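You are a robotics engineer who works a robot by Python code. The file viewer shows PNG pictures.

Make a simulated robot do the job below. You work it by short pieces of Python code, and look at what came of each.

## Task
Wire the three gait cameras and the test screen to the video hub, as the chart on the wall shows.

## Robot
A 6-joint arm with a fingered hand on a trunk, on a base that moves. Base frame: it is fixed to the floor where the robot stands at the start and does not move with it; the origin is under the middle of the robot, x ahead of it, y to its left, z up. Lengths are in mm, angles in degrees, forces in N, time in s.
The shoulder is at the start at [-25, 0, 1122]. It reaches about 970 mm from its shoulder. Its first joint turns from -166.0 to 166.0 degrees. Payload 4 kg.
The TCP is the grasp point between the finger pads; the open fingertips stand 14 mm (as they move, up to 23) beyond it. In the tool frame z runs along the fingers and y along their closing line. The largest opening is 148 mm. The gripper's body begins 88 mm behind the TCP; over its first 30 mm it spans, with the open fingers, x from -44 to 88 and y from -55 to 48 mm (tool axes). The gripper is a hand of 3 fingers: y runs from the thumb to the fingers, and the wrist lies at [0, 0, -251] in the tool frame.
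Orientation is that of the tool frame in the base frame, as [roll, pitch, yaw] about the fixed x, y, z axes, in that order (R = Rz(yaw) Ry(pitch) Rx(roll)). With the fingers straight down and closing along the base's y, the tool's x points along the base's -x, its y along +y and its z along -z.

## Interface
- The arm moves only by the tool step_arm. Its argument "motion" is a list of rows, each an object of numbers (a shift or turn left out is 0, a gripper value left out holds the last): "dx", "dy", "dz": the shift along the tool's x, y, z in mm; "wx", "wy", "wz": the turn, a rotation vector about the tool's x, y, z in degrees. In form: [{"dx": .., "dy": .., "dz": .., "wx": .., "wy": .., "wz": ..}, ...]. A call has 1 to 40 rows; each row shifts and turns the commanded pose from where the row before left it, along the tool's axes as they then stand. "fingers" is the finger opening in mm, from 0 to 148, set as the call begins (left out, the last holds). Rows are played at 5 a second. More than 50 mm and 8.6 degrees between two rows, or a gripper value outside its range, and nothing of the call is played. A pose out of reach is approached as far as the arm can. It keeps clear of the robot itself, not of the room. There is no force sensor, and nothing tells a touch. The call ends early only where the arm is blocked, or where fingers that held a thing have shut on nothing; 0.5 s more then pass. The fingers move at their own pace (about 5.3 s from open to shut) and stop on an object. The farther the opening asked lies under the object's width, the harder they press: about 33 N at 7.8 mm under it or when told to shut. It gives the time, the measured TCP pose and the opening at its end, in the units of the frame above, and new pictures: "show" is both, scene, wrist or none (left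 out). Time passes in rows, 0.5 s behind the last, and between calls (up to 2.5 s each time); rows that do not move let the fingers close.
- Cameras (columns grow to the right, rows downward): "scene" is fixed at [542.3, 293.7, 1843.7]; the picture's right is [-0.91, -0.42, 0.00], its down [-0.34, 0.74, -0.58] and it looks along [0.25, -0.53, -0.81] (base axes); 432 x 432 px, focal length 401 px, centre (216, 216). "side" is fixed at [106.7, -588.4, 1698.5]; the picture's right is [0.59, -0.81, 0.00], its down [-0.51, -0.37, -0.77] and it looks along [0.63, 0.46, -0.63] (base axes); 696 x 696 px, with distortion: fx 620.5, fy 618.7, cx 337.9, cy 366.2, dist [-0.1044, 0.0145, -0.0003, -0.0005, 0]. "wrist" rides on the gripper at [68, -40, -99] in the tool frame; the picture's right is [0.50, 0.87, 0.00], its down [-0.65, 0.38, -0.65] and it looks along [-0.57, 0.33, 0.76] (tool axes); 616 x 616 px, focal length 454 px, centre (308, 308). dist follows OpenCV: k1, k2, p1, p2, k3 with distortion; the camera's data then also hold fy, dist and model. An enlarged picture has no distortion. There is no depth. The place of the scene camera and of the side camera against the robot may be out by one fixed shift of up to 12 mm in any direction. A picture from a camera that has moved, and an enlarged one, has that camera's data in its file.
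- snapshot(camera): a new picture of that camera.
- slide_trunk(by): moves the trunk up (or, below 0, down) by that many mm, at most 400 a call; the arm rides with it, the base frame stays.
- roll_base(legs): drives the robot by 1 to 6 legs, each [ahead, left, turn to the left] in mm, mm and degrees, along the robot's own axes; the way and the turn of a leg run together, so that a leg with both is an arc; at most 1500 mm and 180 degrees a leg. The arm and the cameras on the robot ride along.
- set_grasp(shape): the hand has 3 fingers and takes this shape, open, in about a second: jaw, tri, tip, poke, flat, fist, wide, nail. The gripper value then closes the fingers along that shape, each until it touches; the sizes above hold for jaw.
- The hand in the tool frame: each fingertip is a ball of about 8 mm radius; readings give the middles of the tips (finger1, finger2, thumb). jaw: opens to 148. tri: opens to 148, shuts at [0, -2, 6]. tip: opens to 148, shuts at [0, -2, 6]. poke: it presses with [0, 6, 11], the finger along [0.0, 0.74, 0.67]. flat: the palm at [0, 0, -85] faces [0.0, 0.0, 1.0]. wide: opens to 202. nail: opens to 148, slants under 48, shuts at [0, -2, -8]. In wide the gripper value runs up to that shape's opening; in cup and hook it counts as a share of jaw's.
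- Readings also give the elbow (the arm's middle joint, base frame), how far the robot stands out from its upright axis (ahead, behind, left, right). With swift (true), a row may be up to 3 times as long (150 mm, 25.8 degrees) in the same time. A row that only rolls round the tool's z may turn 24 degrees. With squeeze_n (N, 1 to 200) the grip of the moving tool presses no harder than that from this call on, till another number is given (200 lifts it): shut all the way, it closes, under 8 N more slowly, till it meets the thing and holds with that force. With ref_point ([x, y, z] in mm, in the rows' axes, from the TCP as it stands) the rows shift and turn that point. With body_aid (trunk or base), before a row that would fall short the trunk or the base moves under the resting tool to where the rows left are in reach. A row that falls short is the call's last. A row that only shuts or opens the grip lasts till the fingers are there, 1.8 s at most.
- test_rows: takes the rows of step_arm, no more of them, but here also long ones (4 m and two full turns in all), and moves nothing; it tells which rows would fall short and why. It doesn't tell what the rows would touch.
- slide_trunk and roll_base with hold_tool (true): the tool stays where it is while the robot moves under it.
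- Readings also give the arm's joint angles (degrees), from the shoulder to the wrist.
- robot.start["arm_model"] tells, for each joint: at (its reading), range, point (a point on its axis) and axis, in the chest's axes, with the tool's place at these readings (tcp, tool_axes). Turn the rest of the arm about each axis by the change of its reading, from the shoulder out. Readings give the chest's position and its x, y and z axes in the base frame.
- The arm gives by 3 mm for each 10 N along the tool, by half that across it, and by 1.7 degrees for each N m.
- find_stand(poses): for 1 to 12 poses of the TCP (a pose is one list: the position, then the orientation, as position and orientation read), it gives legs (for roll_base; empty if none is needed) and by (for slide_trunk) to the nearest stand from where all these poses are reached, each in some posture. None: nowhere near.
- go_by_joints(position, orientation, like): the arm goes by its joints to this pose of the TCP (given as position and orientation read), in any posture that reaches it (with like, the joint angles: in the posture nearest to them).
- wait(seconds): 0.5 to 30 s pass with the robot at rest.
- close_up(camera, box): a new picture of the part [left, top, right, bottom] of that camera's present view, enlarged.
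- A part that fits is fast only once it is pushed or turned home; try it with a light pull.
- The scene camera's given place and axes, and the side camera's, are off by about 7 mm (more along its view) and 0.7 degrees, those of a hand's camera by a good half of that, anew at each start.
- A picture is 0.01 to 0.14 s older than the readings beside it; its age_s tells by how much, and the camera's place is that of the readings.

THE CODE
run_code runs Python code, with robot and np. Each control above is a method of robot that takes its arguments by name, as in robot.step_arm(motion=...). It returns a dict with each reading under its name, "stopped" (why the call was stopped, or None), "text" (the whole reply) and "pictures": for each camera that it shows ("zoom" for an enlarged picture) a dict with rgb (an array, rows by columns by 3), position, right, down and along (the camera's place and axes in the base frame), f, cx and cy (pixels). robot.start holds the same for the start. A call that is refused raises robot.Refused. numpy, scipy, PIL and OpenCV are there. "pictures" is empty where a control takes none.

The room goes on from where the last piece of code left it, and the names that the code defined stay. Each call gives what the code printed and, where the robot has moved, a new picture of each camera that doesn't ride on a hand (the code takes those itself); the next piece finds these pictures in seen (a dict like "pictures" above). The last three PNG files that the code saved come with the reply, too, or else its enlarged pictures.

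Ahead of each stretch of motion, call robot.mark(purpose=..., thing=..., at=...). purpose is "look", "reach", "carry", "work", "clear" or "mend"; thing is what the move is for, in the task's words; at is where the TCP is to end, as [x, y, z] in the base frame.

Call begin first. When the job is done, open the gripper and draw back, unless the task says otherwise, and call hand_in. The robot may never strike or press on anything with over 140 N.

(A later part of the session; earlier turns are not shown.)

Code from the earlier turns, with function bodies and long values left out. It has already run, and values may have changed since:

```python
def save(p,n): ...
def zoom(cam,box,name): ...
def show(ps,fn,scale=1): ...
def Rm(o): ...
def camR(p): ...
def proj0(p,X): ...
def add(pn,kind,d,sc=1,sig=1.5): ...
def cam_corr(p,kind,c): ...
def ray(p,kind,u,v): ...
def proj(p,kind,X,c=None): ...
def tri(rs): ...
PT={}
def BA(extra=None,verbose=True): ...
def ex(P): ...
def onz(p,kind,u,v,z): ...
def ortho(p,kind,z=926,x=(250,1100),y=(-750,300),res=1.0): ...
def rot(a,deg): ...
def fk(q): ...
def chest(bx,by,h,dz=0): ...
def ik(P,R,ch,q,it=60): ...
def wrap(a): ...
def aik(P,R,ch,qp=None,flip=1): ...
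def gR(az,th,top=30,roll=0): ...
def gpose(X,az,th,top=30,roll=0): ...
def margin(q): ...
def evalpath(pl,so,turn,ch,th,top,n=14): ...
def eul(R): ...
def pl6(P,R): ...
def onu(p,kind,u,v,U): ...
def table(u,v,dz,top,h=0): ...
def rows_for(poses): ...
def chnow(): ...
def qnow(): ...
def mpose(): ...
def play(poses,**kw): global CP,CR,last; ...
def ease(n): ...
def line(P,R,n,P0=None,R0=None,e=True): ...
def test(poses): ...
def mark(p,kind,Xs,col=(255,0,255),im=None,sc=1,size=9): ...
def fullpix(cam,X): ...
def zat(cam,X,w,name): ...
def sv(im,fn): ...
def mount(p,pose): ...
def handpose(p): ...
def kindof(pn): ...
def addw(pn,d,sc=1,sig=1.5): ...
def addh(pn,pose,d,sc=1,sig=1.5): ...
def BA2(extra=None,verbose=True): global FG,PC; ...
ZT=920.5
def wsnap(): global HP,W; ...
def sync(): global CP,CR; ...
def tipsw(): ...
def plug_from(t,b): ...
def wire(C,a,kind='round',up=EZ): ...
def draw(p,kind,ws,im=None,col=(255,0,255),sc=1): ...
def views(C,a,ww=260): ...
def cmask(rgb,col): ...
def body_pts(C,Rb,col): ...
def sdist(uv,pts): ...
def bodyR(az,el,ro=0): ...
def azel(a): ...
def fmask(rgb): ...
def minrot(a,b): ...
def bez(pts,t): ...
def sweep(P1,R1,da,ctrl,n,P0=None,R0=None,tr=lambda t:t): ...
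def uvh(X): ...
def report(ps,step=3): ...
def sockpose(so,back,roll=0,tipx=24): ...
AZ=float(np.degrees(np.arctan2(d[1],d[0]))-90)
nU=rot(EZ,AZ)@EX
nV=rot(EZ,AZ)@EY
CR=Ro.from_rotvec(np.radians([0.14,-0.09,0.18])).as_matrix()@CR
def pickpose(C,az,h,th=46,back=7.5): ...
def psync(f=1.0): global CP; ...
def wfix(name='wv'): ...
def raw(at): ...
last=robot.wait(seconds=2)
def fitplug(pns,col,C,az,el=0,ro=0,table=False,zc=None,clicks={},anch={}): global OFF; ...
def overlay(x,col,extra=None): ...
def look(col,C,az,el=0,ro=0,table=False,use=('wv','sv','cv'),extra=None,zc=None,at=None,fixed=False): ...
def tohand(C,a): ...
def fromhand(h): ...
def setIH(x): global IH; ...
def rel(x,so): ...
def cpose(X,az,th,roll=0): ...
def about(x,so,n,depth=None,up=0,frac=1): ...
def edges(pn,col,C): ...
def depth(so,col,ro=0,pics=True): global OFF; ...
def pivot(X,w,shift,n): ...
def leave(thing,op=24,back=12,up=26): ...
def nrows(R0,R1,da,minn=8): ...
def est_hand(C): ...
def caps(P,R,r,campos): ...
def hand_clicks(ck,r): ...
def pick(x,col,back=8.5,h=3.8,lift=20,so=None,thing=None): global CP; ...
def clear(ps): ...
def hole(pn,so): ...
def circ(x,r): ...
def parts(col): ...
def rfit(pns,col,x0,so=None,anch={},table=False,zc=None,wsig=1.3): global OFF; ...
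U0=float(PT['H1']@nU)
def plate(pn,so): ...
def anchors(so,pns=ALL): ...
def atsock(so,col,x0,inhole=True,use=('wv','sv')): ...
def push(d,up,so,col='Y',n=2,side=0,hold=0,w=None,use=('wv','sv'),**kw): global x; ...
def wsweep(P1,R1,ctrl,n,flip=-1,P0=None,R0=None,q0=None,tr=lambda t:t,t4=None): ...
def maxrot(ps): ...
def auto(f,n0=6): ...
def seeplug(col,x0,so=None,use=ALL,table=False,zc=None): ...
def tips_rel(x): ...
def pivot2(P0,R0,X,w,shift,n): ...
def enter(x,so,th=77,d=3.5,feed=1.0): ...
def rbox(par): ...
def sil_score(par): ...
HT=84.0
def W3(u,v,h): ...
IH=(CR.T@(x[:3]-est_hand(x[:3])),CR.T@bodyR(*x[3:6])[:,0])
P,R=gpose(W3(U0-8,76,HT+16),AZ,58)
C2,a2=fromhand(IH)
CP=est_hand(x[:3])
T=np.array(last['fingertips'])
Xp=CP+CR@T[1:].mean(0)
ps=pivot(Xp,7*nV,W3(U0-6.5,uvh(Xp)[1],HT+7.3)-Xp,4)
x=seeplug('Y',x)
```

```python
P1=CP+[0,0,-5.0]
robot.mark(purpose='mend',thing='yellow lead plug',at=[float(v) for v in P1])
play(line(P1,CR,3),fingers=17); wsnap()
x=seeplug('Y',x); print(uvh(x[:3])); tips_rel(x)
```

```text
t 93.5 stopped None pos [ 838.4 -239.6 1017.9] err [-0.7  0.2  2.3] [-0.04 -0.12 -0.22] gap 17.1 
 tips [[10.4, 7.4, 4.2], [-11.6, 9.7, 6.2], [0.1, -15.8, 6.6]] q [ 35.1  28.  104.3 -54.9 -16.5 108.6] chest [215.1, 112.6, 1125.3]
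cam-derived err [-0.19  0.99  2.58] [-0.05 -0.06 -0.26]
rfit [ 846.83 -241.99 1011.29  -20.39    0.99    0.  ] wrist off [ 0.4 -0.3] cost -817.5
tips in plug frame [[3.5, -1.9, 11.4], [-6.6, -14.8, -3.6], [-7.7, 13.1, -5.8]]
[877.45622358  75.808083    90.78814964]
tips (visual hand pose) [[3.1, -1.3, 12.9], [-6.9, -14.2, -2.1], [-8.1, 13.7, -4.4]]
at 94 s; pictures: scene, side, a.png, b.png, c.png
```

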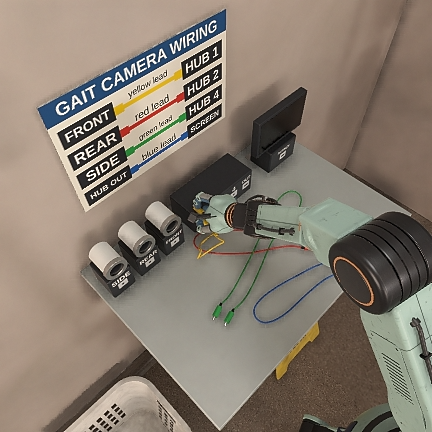

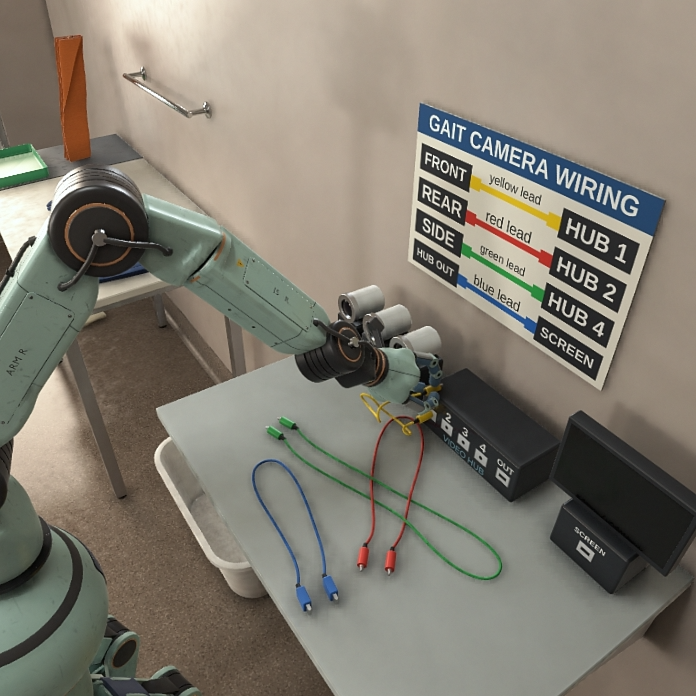

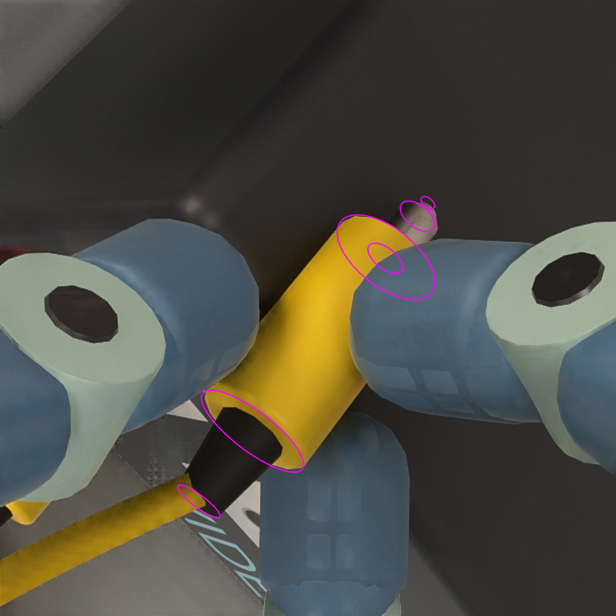

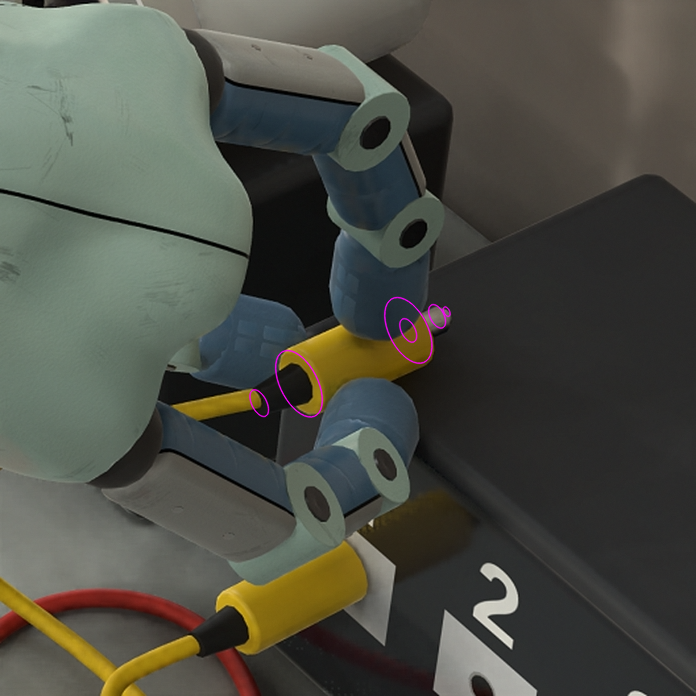

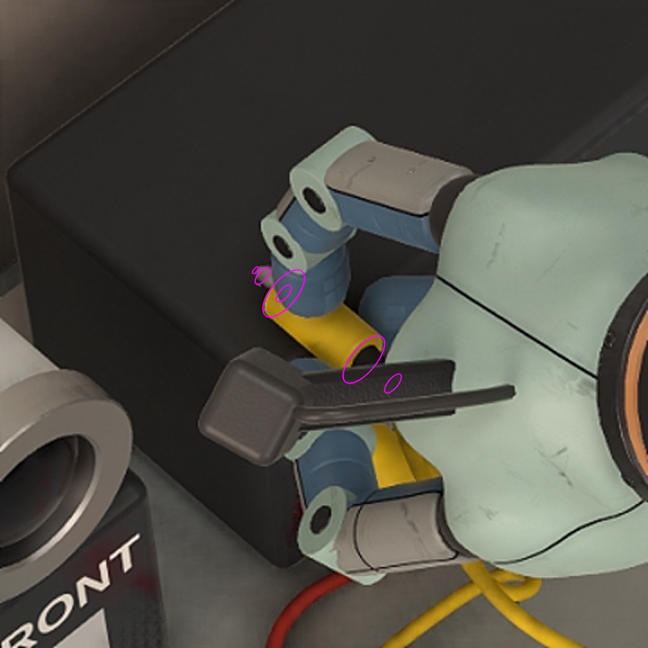

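```python
P1=CP+[0,0,-1.8]-0.8*nU
play(line(P1,CR,2),fingers=23); wsnap()
x=seeplug('Y',x); print(uvh(x[:3])); tips_rel(x)
```

```text
t 94.9 stopped None pos [ 838.1 -239.2 1014.8] err [-0.3  0.3  1. ] [-0.14 -0.06 -0.19] gap 23.6 
 tips [[13.9, 6.8, 3.8], [-14.5, 10.0, 4.9], [-0.5, -19.3, 6.4]] q [ 35.   28.1 104.4 -54.  -16.6 107.6] chest [214.7, 112.8, 1125.5]
cam-derived err [-0.02  0.87  1.19] [-0.13 -0.06 -0.25]
rfit [ 847.08 -241.71 1010.99  -20.82    0.27    0.  ] wrist off [0.4 0. ] cost -879.2
tips in plug frame [[3.8, 0.0, 12.3], [-9.9, -16.9, -6.1], [-10.3, 15.4, -9.1]]
[877.59690095  76.16202952  90.488809  ]
tips (visual hand pose) [[3.6, 0.8, 12.9], [-10.1, -16.2, -5.6], [-10.5, 16.2, -8.5]]
at 95 s; pictures: scene, side, a.png, b.png, c.png
```

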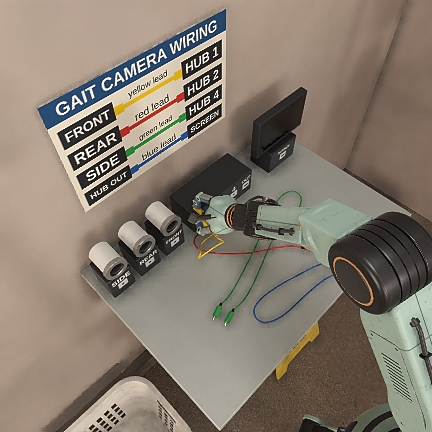

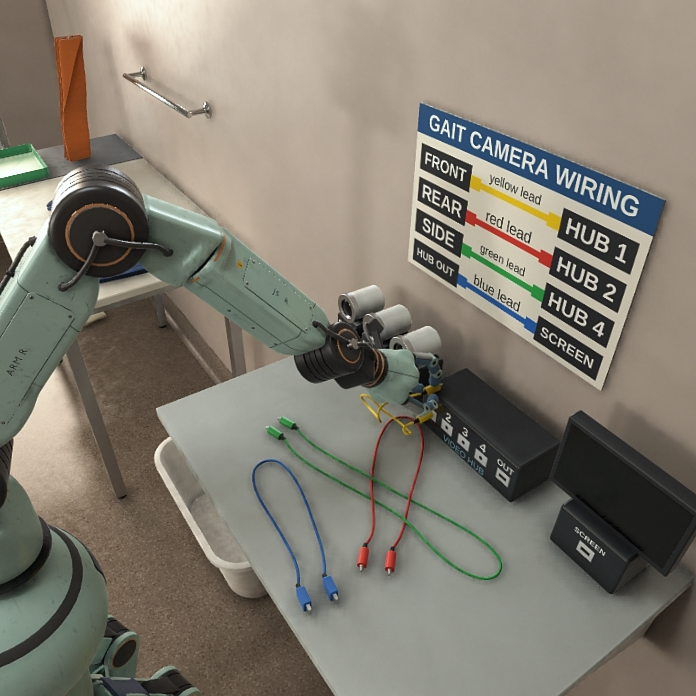

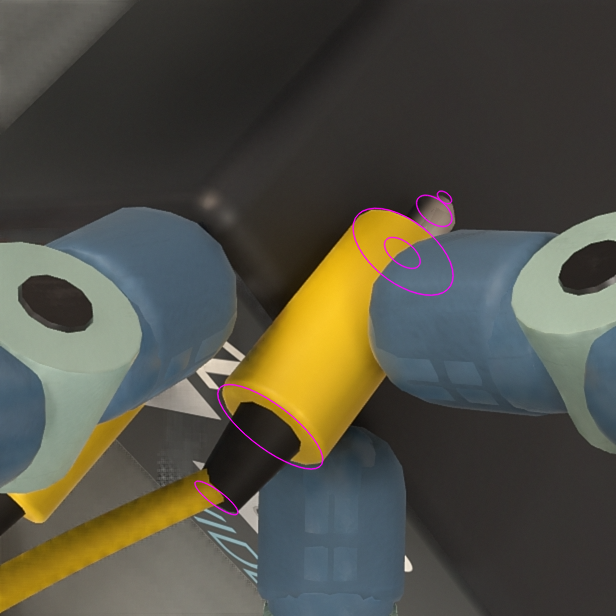

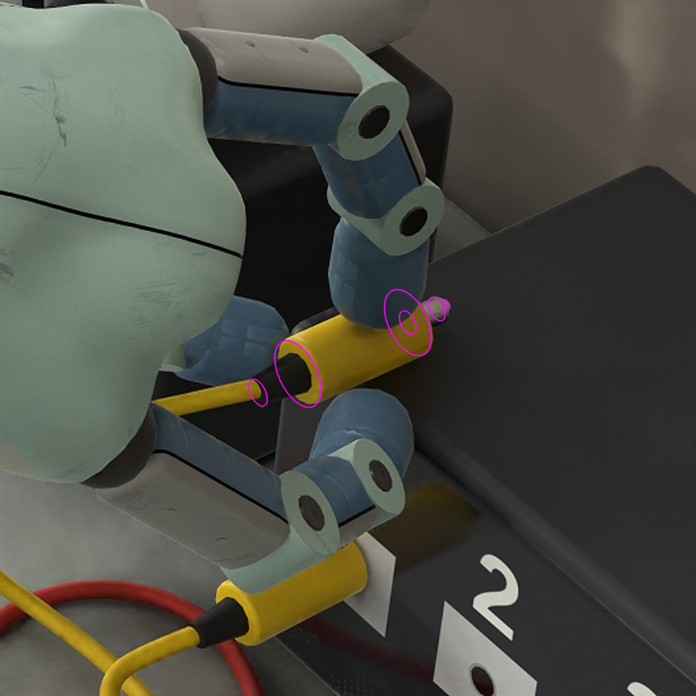

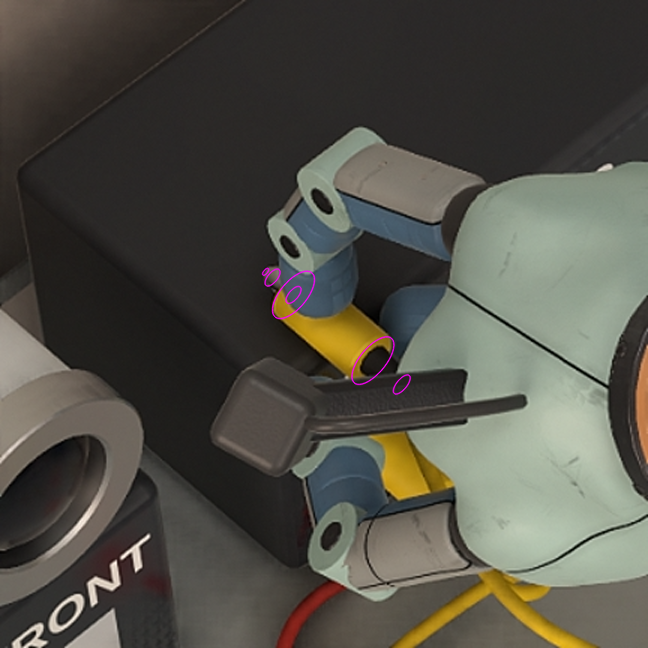

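```python
play([(CP,CR)]*2,fingers=11,squeeze_n=5); wsnap()
x=seeplug('Y',x); print(uvh(x[:3])); tips_rel(x)
```

```text
t 96.2 stopped None pos [ 837.8 -239.5 1014.7] err [-0.6  0.   0.9] [-0.14 -0.06 -0.09] gap 15.9 
 tips [[13.9, 8.1, 5.7], [-11.4, 8.1, 5.0], [0.7, -13.7, 5.0]] q [ 35.1  28.2 104.5 -54.1 -16.7 107.5] chest [214.7, 112.8, 1125.5]
cam-derived err [-0.31  1.84  2.25] [-0.19  0.01 -0.09]
rfit [ 847.48 -243.57 1011.48  -26.45   -1.08    0.  ] wrist off [ 0.2 -0.4] cost -798.9
tips in plug frame [[4.3, 0.9, 11.3], [-8.4, -13.0, -5.6], [-11.1, 11.7, -5.9]]
[878.62691955  74.56242978  90.9754822 ]
tips (visual hand pose) [[3.7, 1.4, 12.2], [-9.1, -12.6, -4.6], [-11.7, 12.2, -5.0]]
at 96 s; pictures: scene, side, a.png, b.png, c.png
```

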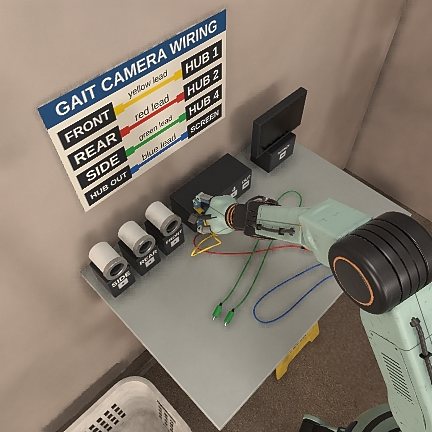

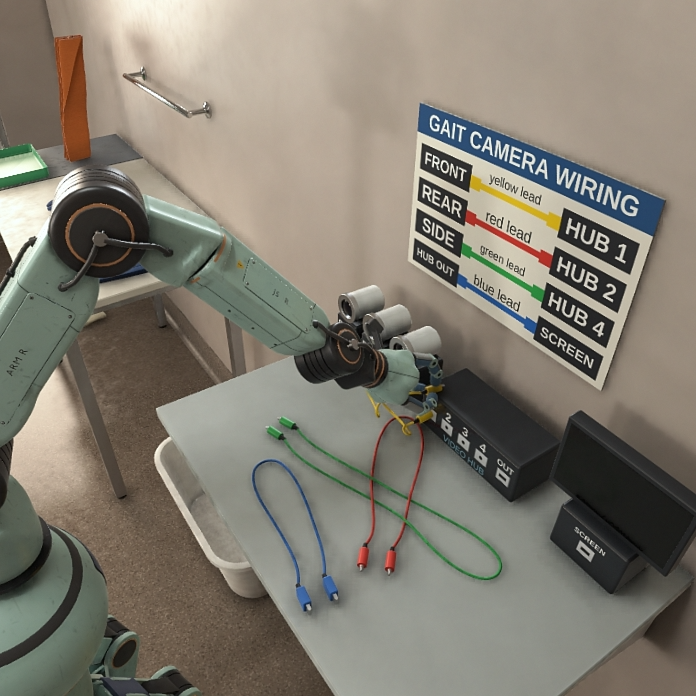

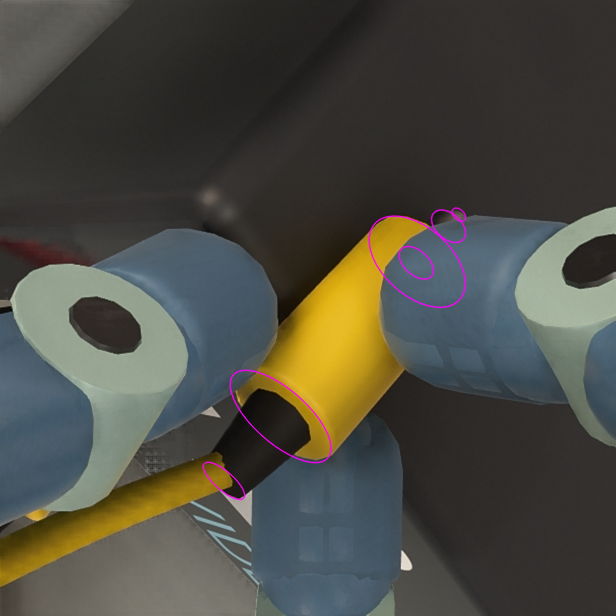

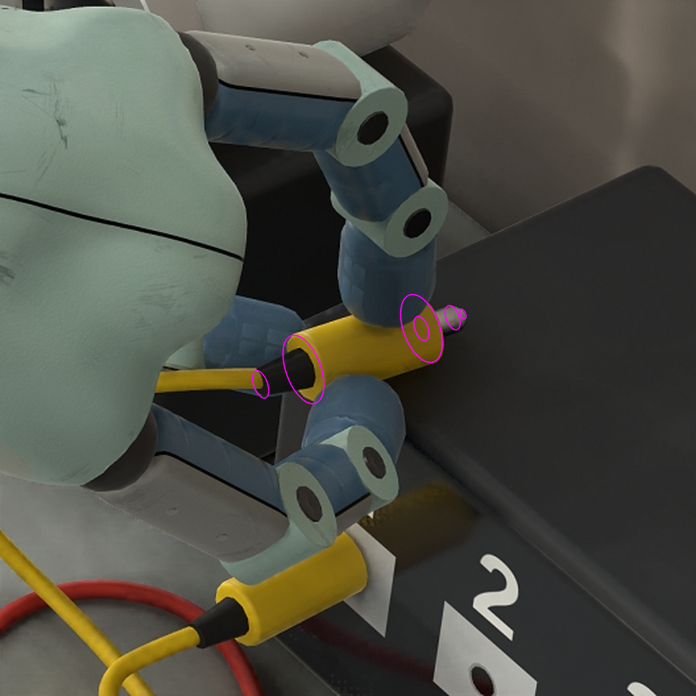

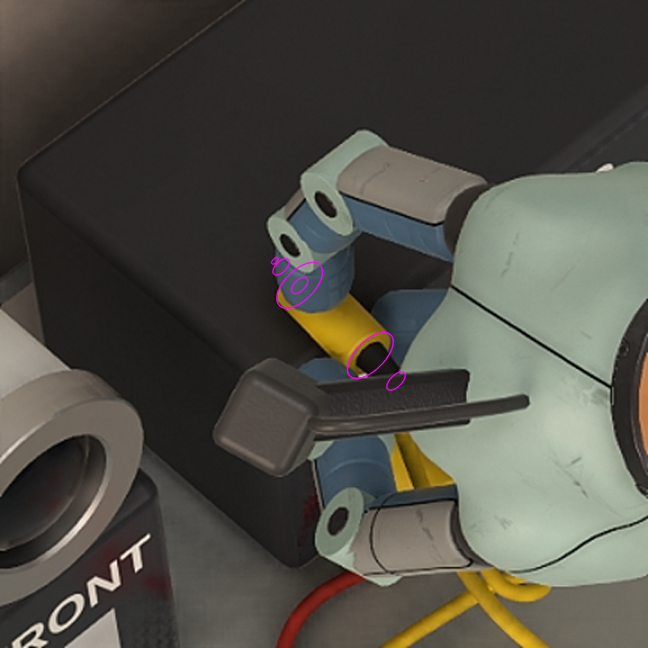

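```python
setIH(x)
robot.mark(purpose='carry',thing='yellow lead plug',at=[float(v) for v in PT['FRONT']-38*nU+[0,0,8]])
play(line(CP+[0,0,10]-6*nU,CR,3)); wsnap()
C,a=fromhand(IH); x=seeplug('Y',np.r_[C-[0,0,2],azel(a),0]); print(uvh(x[:3])); tips_rel(x)
```

```text
IH [3.6 2.7 9.2] [0.481 0.39  0.785]
t 97.1 stopped None pos [ 834.2 -236.7 1022.9] err [ 1.4  0.7 -0.9] [ 0.03  0.12 -0.19] gap 15.2 
 tips [[11.5, 6.2, 5.1], [-11.4, 8.1, 5.0], [0.7, -13.7, 5.0]] q [ 35.3  26.8 105.3 -56.2 -16.5 109.7] chest [215.2, 112.6, 1125.5]
cam-derived err [ 1.56  0.64 -2.34] [ 0.06  0.09 -0.24]
rfit [ 843.64 -240.83 1016.56  -24.14   -8.01    0.  ] wrist off [ 0.3 -0.5] cost -704.7
tips in plug frame [[-1.2, -0.2, 14.1], [-10.2, -14.0, -1.9], [-11.8, 10.9, -2.5]]
[874.06871482  75.75927826  96.06449324]
tips (visual hand pose) [[-0.7, 1.2, 12.3], [-9.7, -12.5, -3.7], [-11.4, 12.4, -4.3]]
at 97 s; pictures: scene, side, a.png, b.png, c.png
```

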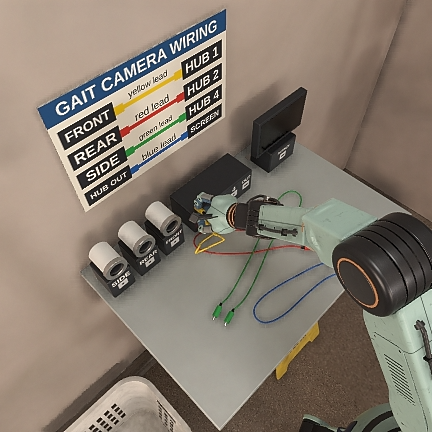

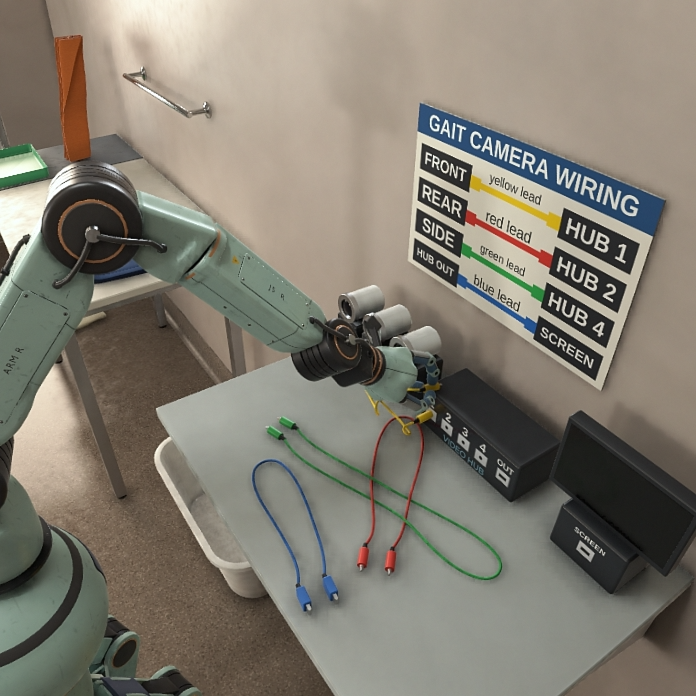

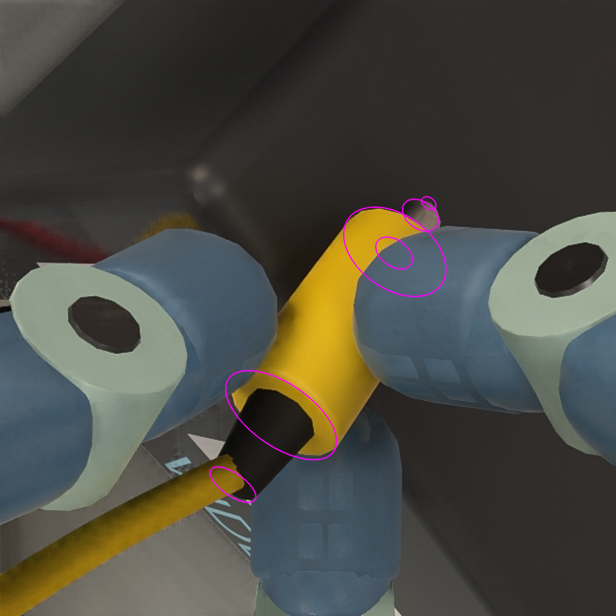

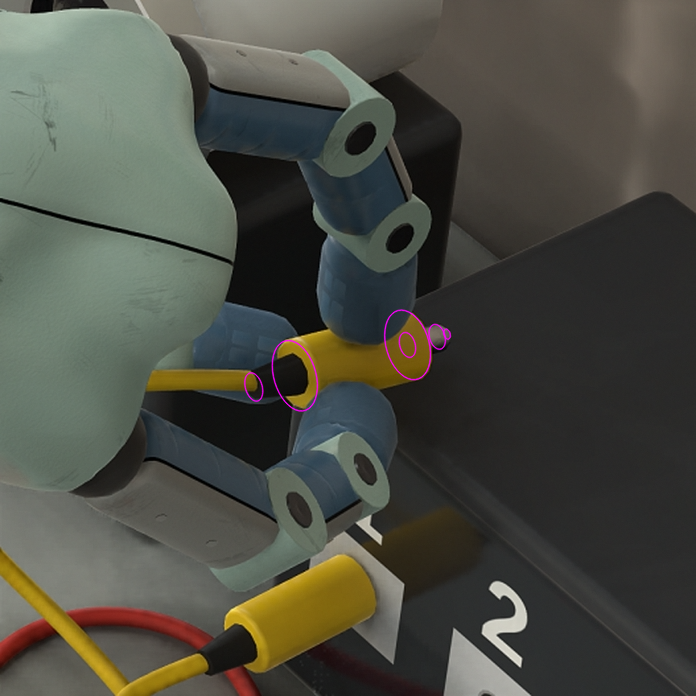

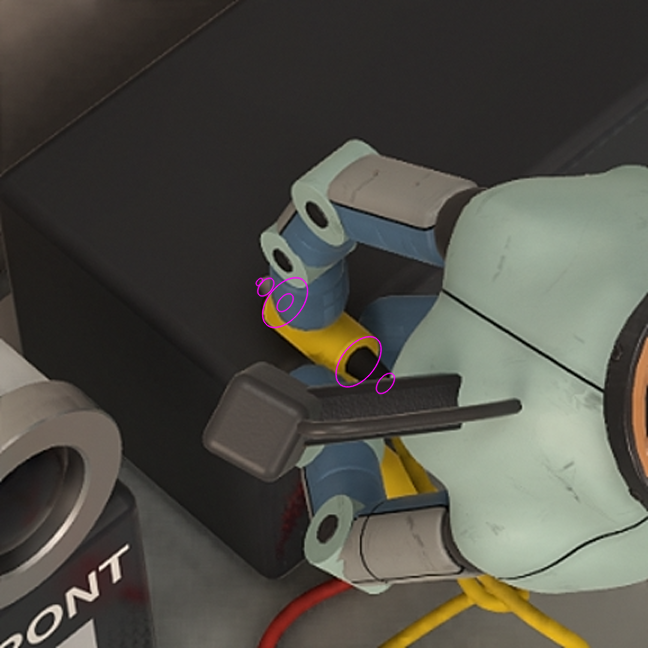

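```python
setIH(x)
P1,R1,az=sockpose('FRONT',4)
print(uvh(CP),uvh(P1))
ps=sweep(P1,R1,AZ-az,[CP-55*nU+[0,0,8],P1-35*nU+[0,0,10]],10)
report(ps); clear(ps)
for P,R in ps: print(uvh(P+R@IH[0]+24*R@IH[1]).round(0),end=' ')
if test(ps):
    play(ps); wsnap(); C,a=fromhand(IH); x=atsock('FRONT','Y',np.r_[C,azel(a),0],inhole=False); tips_rel(x)
```

```text
IH [ 1.7  0.2 13.4] [0.417 0.306 0.856]
[862.68888331  75.11908868 103.25053115] [836.00320281 165.27779136  45.74750168]
0 tcp [853.  76. 104.] wrist [656.  76. 260.] [ 36.  25. 108. -53. -18. 106.] 
3 tcp [821. 104.  91.] wrist [618. 100. 239.] [ 34.  23. 117. -34. -25.  87.] 
6 tcp [817. 150.  61.] wrist [607. 142. 198.] [ 28.  27. 121. -18. -33.  73.] 
9 tcp [836. 165.  46.] wrist [621. 154. 175.] [ 26.  31. 118. -15. -36.  70.] 
max joint step 7.1 max row 19.9 1.1
clearance (20, 9, (31, 17, -10)) body (63, 0, (0, 0, -105))
[888.  76.  94.] [876.  80.  93.] [865.  90.  89.] [856. 104.  82.] [851. 120.  73.] [850. 137.  63.] [853. 151.  54.] [859. 161.  47.] [866. 165.  42.] [872. 167.  40.] every row is in reach
fingertips at the last pose, as now bent (base frame): [[852.0, -146.0, 974.0], [839.0, -155.0, 958.0], [846.0, -132.0, 957.0]]
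t 99.5 stopped None pos [ 841.6 -142.3  965.6] err [ 1.6  1.3 -0.6] [0.19 0.22 0.07] gap 15.0 
 tips [[11.5, 6.2, 5.1], [-10.7, 6.9, 5.1], [0.7, -13.7, 5.0]] q [ 26.   30.7 118.  -14.7 -35.6  70.4] chest [216.6, 113.2, 1125.5]
cam-derived err [ 0.18 -0.39 -0.9 ] [ 0.05  0.25 -0.08]
rfit [ 851.17 -147.25  961.56  -21.79   -0.52    0.  ] wrist off [0. 0.] cost -513.1
tip rel socket (u,v,h) [-4.48 -1.07  0.64] daz -0.9 el -0.5
tips in plug frame [[-0.8, 0.5, 13.2], [-9.5, -12.0, -2.9], [-11.5, 11.4, -3.4]]
tips (visual hand pose) [[-0.5, 1.1, 12.6], [-9.2, -11.4, -3.6], [-11.2, 12.0, -4.1]]
at 100 s; pictures: scene, side, a.png, b.png, c.png
```

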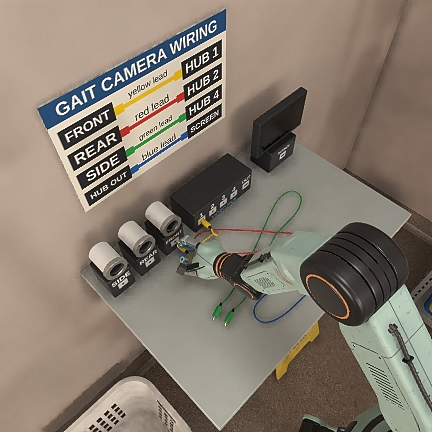

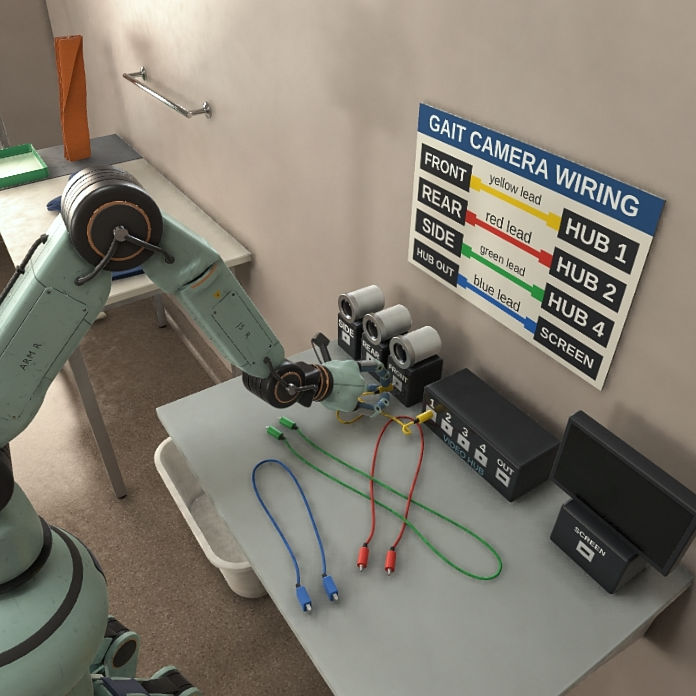

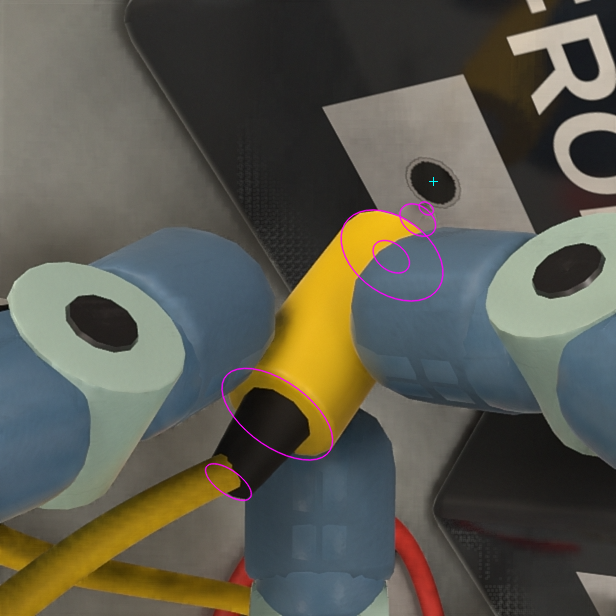

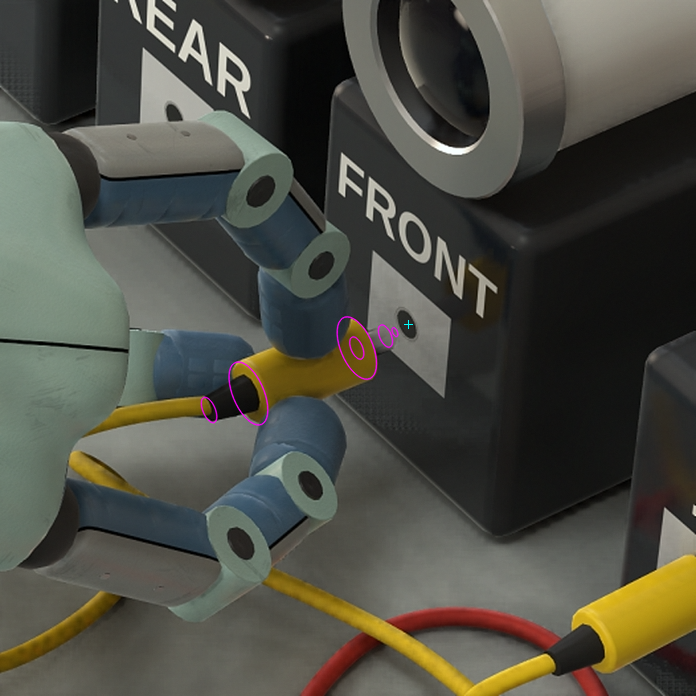

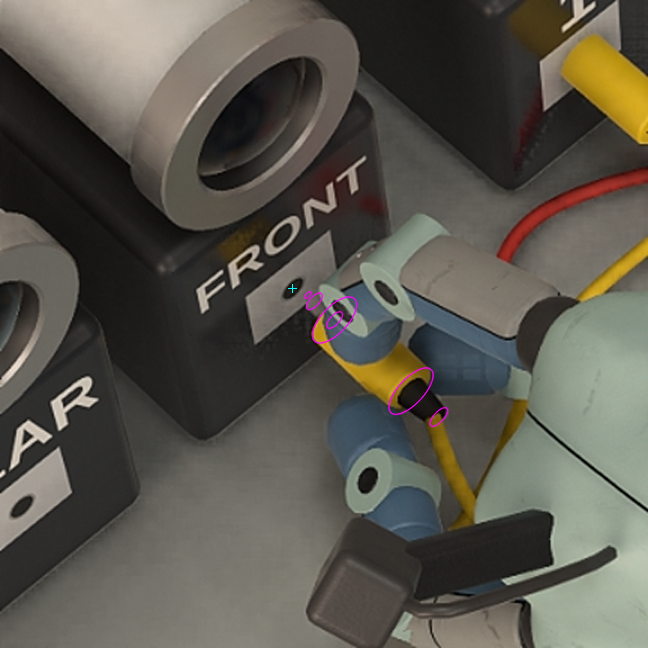

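```python
setIH(x)
robot.mark(purpose='work',thing='yellow lead plug into FRONT camera',at=[float(v) for v in CP+15*nU])
ps=enter(x,'FRONT',th=72); report(ps)
play(ps); wsnap()
x=atsock('FRONT','Y',np.r_[PT['FRONT']-21*nU,AZ,0,0]); tips_rel(x)
```

```text
IH [ 1.8  1.  12.5] [0.402 0.315 0.86 ]
0 tcp [838. 166.  45.] wrist [622. 153. 174.] [ 26.  31. 118. -15. -36.  71.] 
3 tcp [844. 166.  45.] wrist [628. 151. 172.] [ 26.  31. 117. -16. -36.  71.] 
6 tcp [843. 166.  44.] wrist [605. 151. 122.] [ 26.  37. 120. -11. -57.  65.] 
max joint step 8.5 max row 2.2 5.1
t 101.4 stopped None pos [ 846.8 -146.1  964.3] err [-0.2 -0.3 -0.5] [0.08 0.12 0.05] gap 15.0 
 tips [[10.8, 5.3, 3.9], [-12.2, 5.5, 4.7], [-0.4, -15.6, 5.0]] q [ 26.   37.1 120.  -10.8 -56.8  65.2] chest [216.4, 113.3, 1125.5]
cam-derived err [-0.55  0.74 -2.46] [ 0.11  0.08 -0.14]
rfit [ 858.11 -148.55  960.65  -21.67    0.74    0.  ] wrist off [0. 0.] cost -514.1
tip rel socket (u,v,h) [2.46 0.25 0.25] daz -0.8 el 0.7
tips in plug frame [[-3.9, 0.1, 14.4], [-8.5, -12.4, -4.3], [-10.3, 11.7, -5.3]]
tips (visual hand pose) [[-3.8, 0.8, 13.3], [-8.4, -11.7, -5.4], [-10.2, 12.3, -6.4]]
at 101 s; pictures: scene, side, a.png, b.png, c.png
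```

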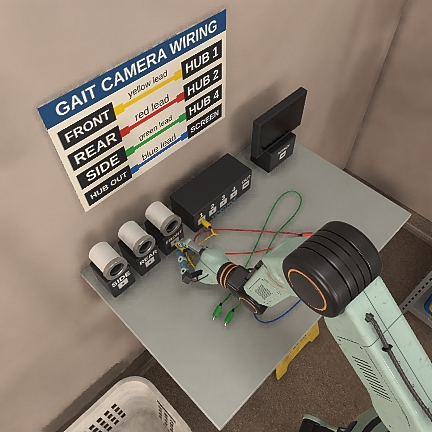

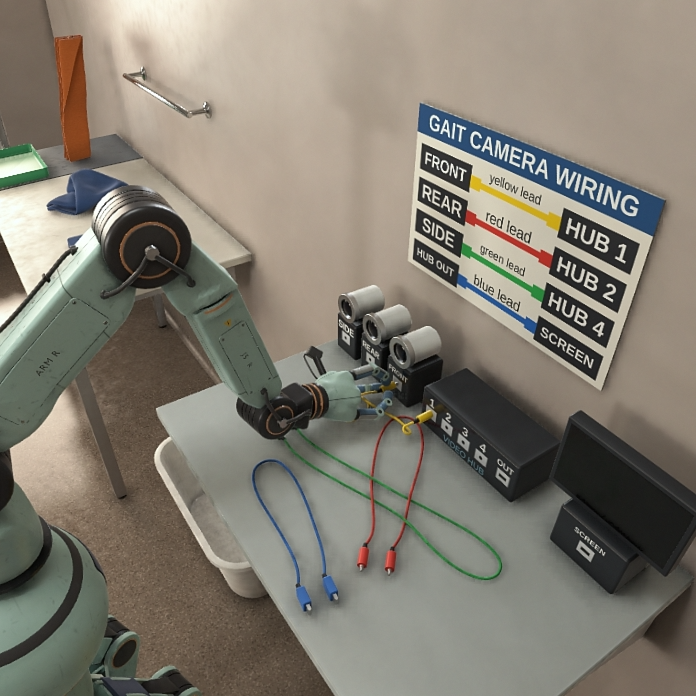

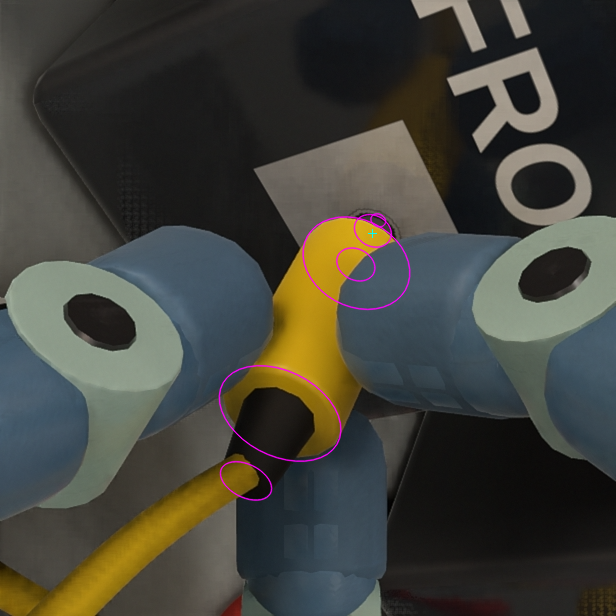

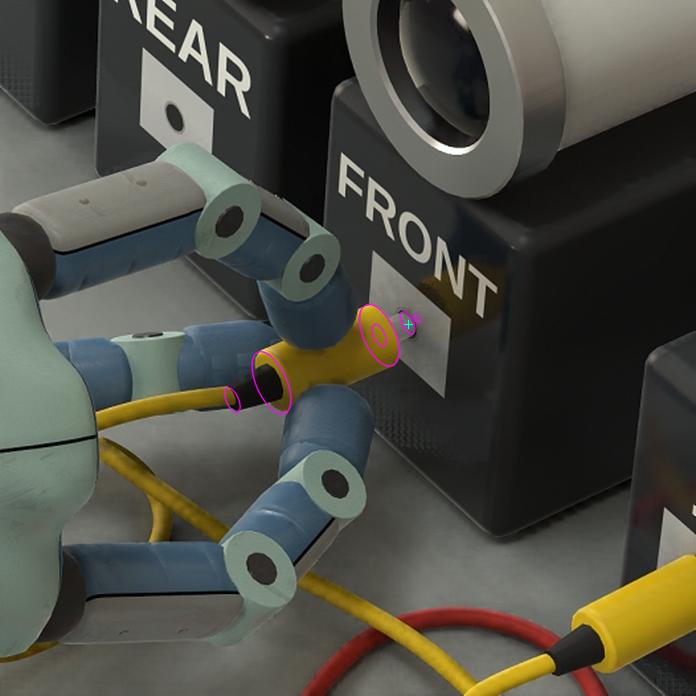

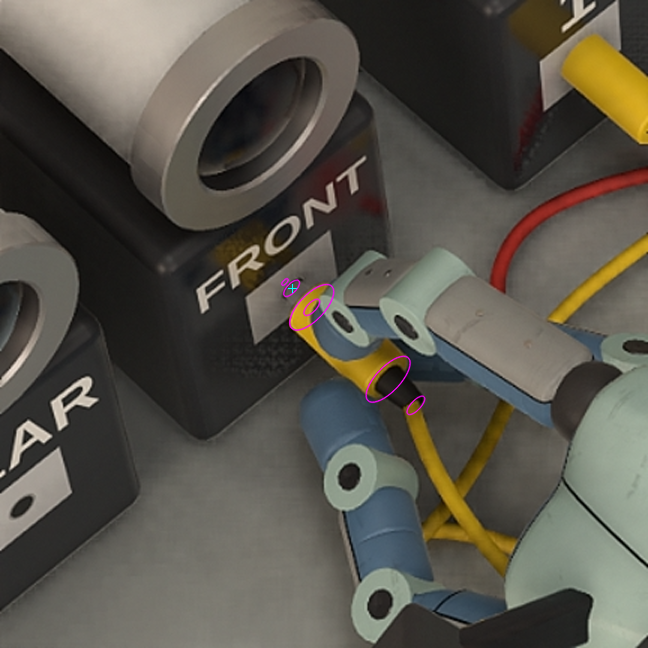

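```python
setIH(x)
push(14.5,0,'FRONT',n=4,hold=1,fingers=0,squeeze_n=26); tips_rel(x)
```

```text
IH [-0.  -0.8 12.2] [0.235 0.231 0.944]
t 103.1 stopped None pos [ 854.9 -148.8  964.4] err [-5.6  2.1 -0.4] [0.08 0.12 0.05] gap 15.9 
 tips [[9.3, 4.3, 1.8], [-11.6, 5.9, 3.8], [0.4, -13.3, 5.6]] q [ 26.   37.8 117.9 -11.  -55.3  65.6] chest [214.7, 113.9, 1124.9]
cam-derived err [-5.55  2.39 -1.03] [ 0.11  0.14 -0.06]
rfit [ 864.75 -151.59  961.2   -20.59   -0.68    0.  ] wrist off [0. 0.] cost -414.8
tip rel socket (u,v,h) [9.75 0.22 0.21] daz 0.3 el -0.7
tips in plug frame [[0.5, 0.6, 12.8], [-2.0, -11.8, -4.1], [-1.5, 10.9, -4.4]]
commanded depth 17.0
tips (visual hand pose) [[-4.1, 0.4, 11.7], [-6.5, -12.0, -5.1], [-6.0, 10.7, -5.4]]
at 103 s; pictures: scene, side, b.png, c.png, a.png
```

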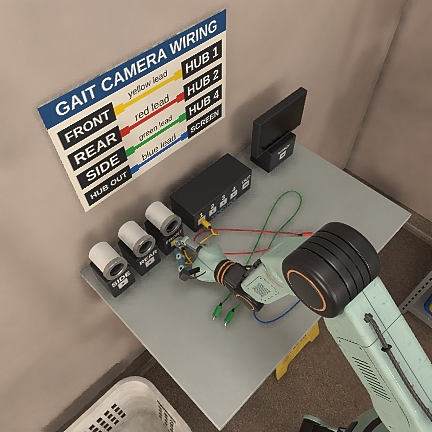

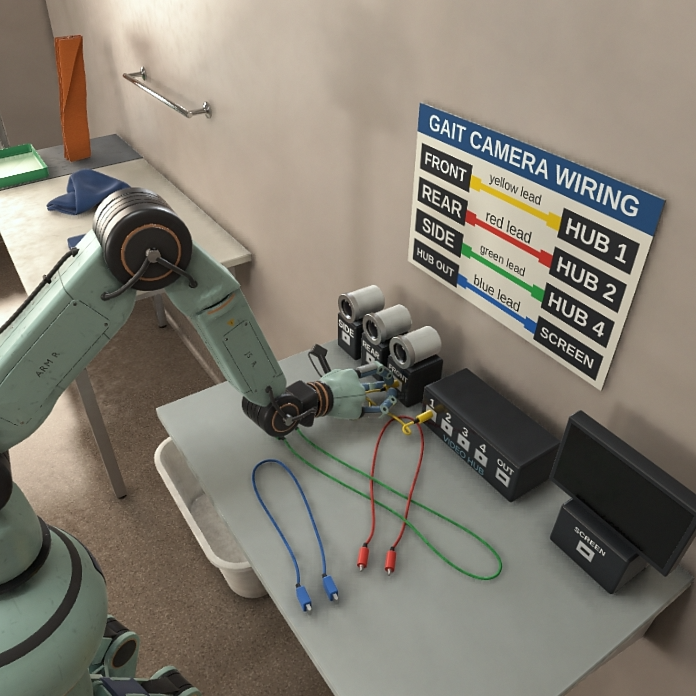

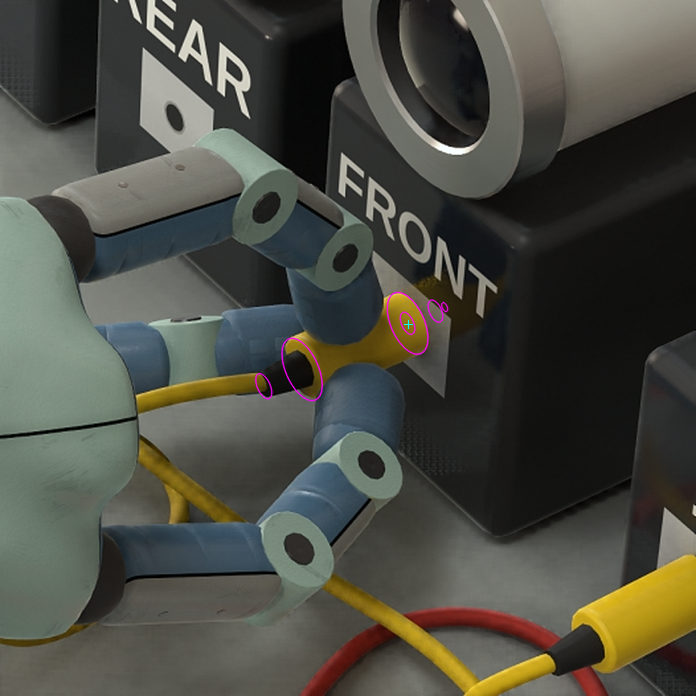

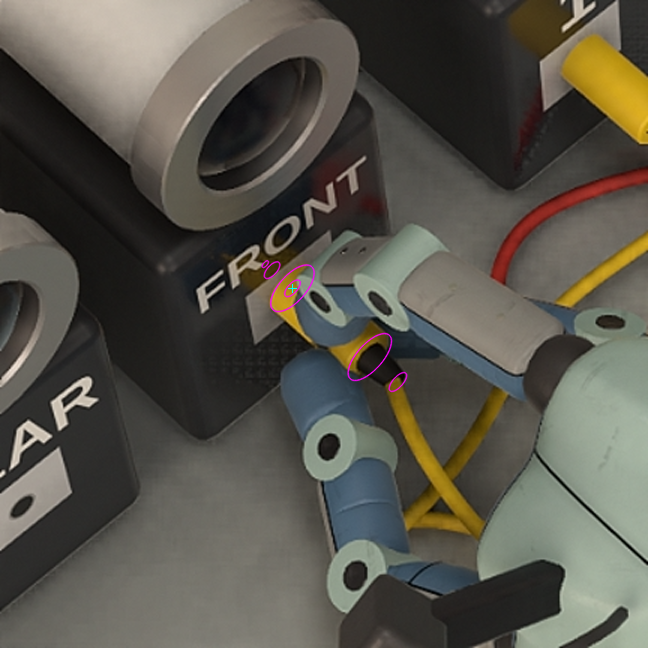

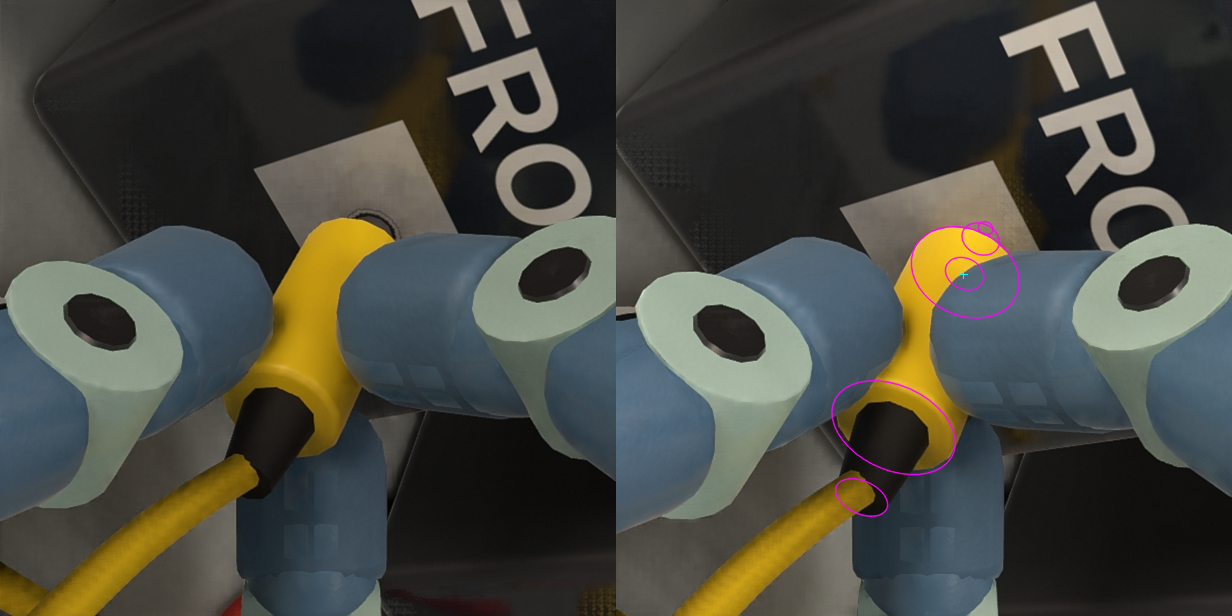

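```python
push(-8.0,0,'FRONT',n=2); x=depth('FRONT','Y')
```

```text
t 104.0 stopped None pos [ 855.  -148.   964.3] err [ 1.9  0.1 -0.5] [ 0.07 -0.04 -0.12] gap 15.6 
 tips [[9.3, 4.4, 3.3], [-11.6, 5.9, 3.8], [-0.1, -13.0, 4.5]] q [ 25.9  37.7 118.5 -10.7 -56.   65.4] chest [216.9, 112.9, 1126.0]
cam-derived err [ 0.83 -0.23 -1.5 ] [ 0.1  -0.07 -0.02]
rfit [ 864.74 -151.55  961.19  -20.63   -0.65    0.  ] wrist off [0. 0.] cost -416.5
tip rel socket (u,v,h) [9.72 0.24 0.21] daz 0.3 el -0.6
tips in plug frame [[-6.1, 0.6, 12.3], [-10.0, -11.8, -4.1], [-10.6, 10.3, -4.4]]
commanded depth 9.0
side gap to panel -0.4 mean res 0.28 140
scene gap to panel -1.0 mean res 0.23 9
tips in plug frame [[-6.6, 0.7, 12.8], [-10.6, -11.8, -3.5], [-11.3, 10.4, -3.8]]
gap -0.4 commanded gap 1.0
at 104 s; pictures: scene, side, a.png, b.png, c.png
```

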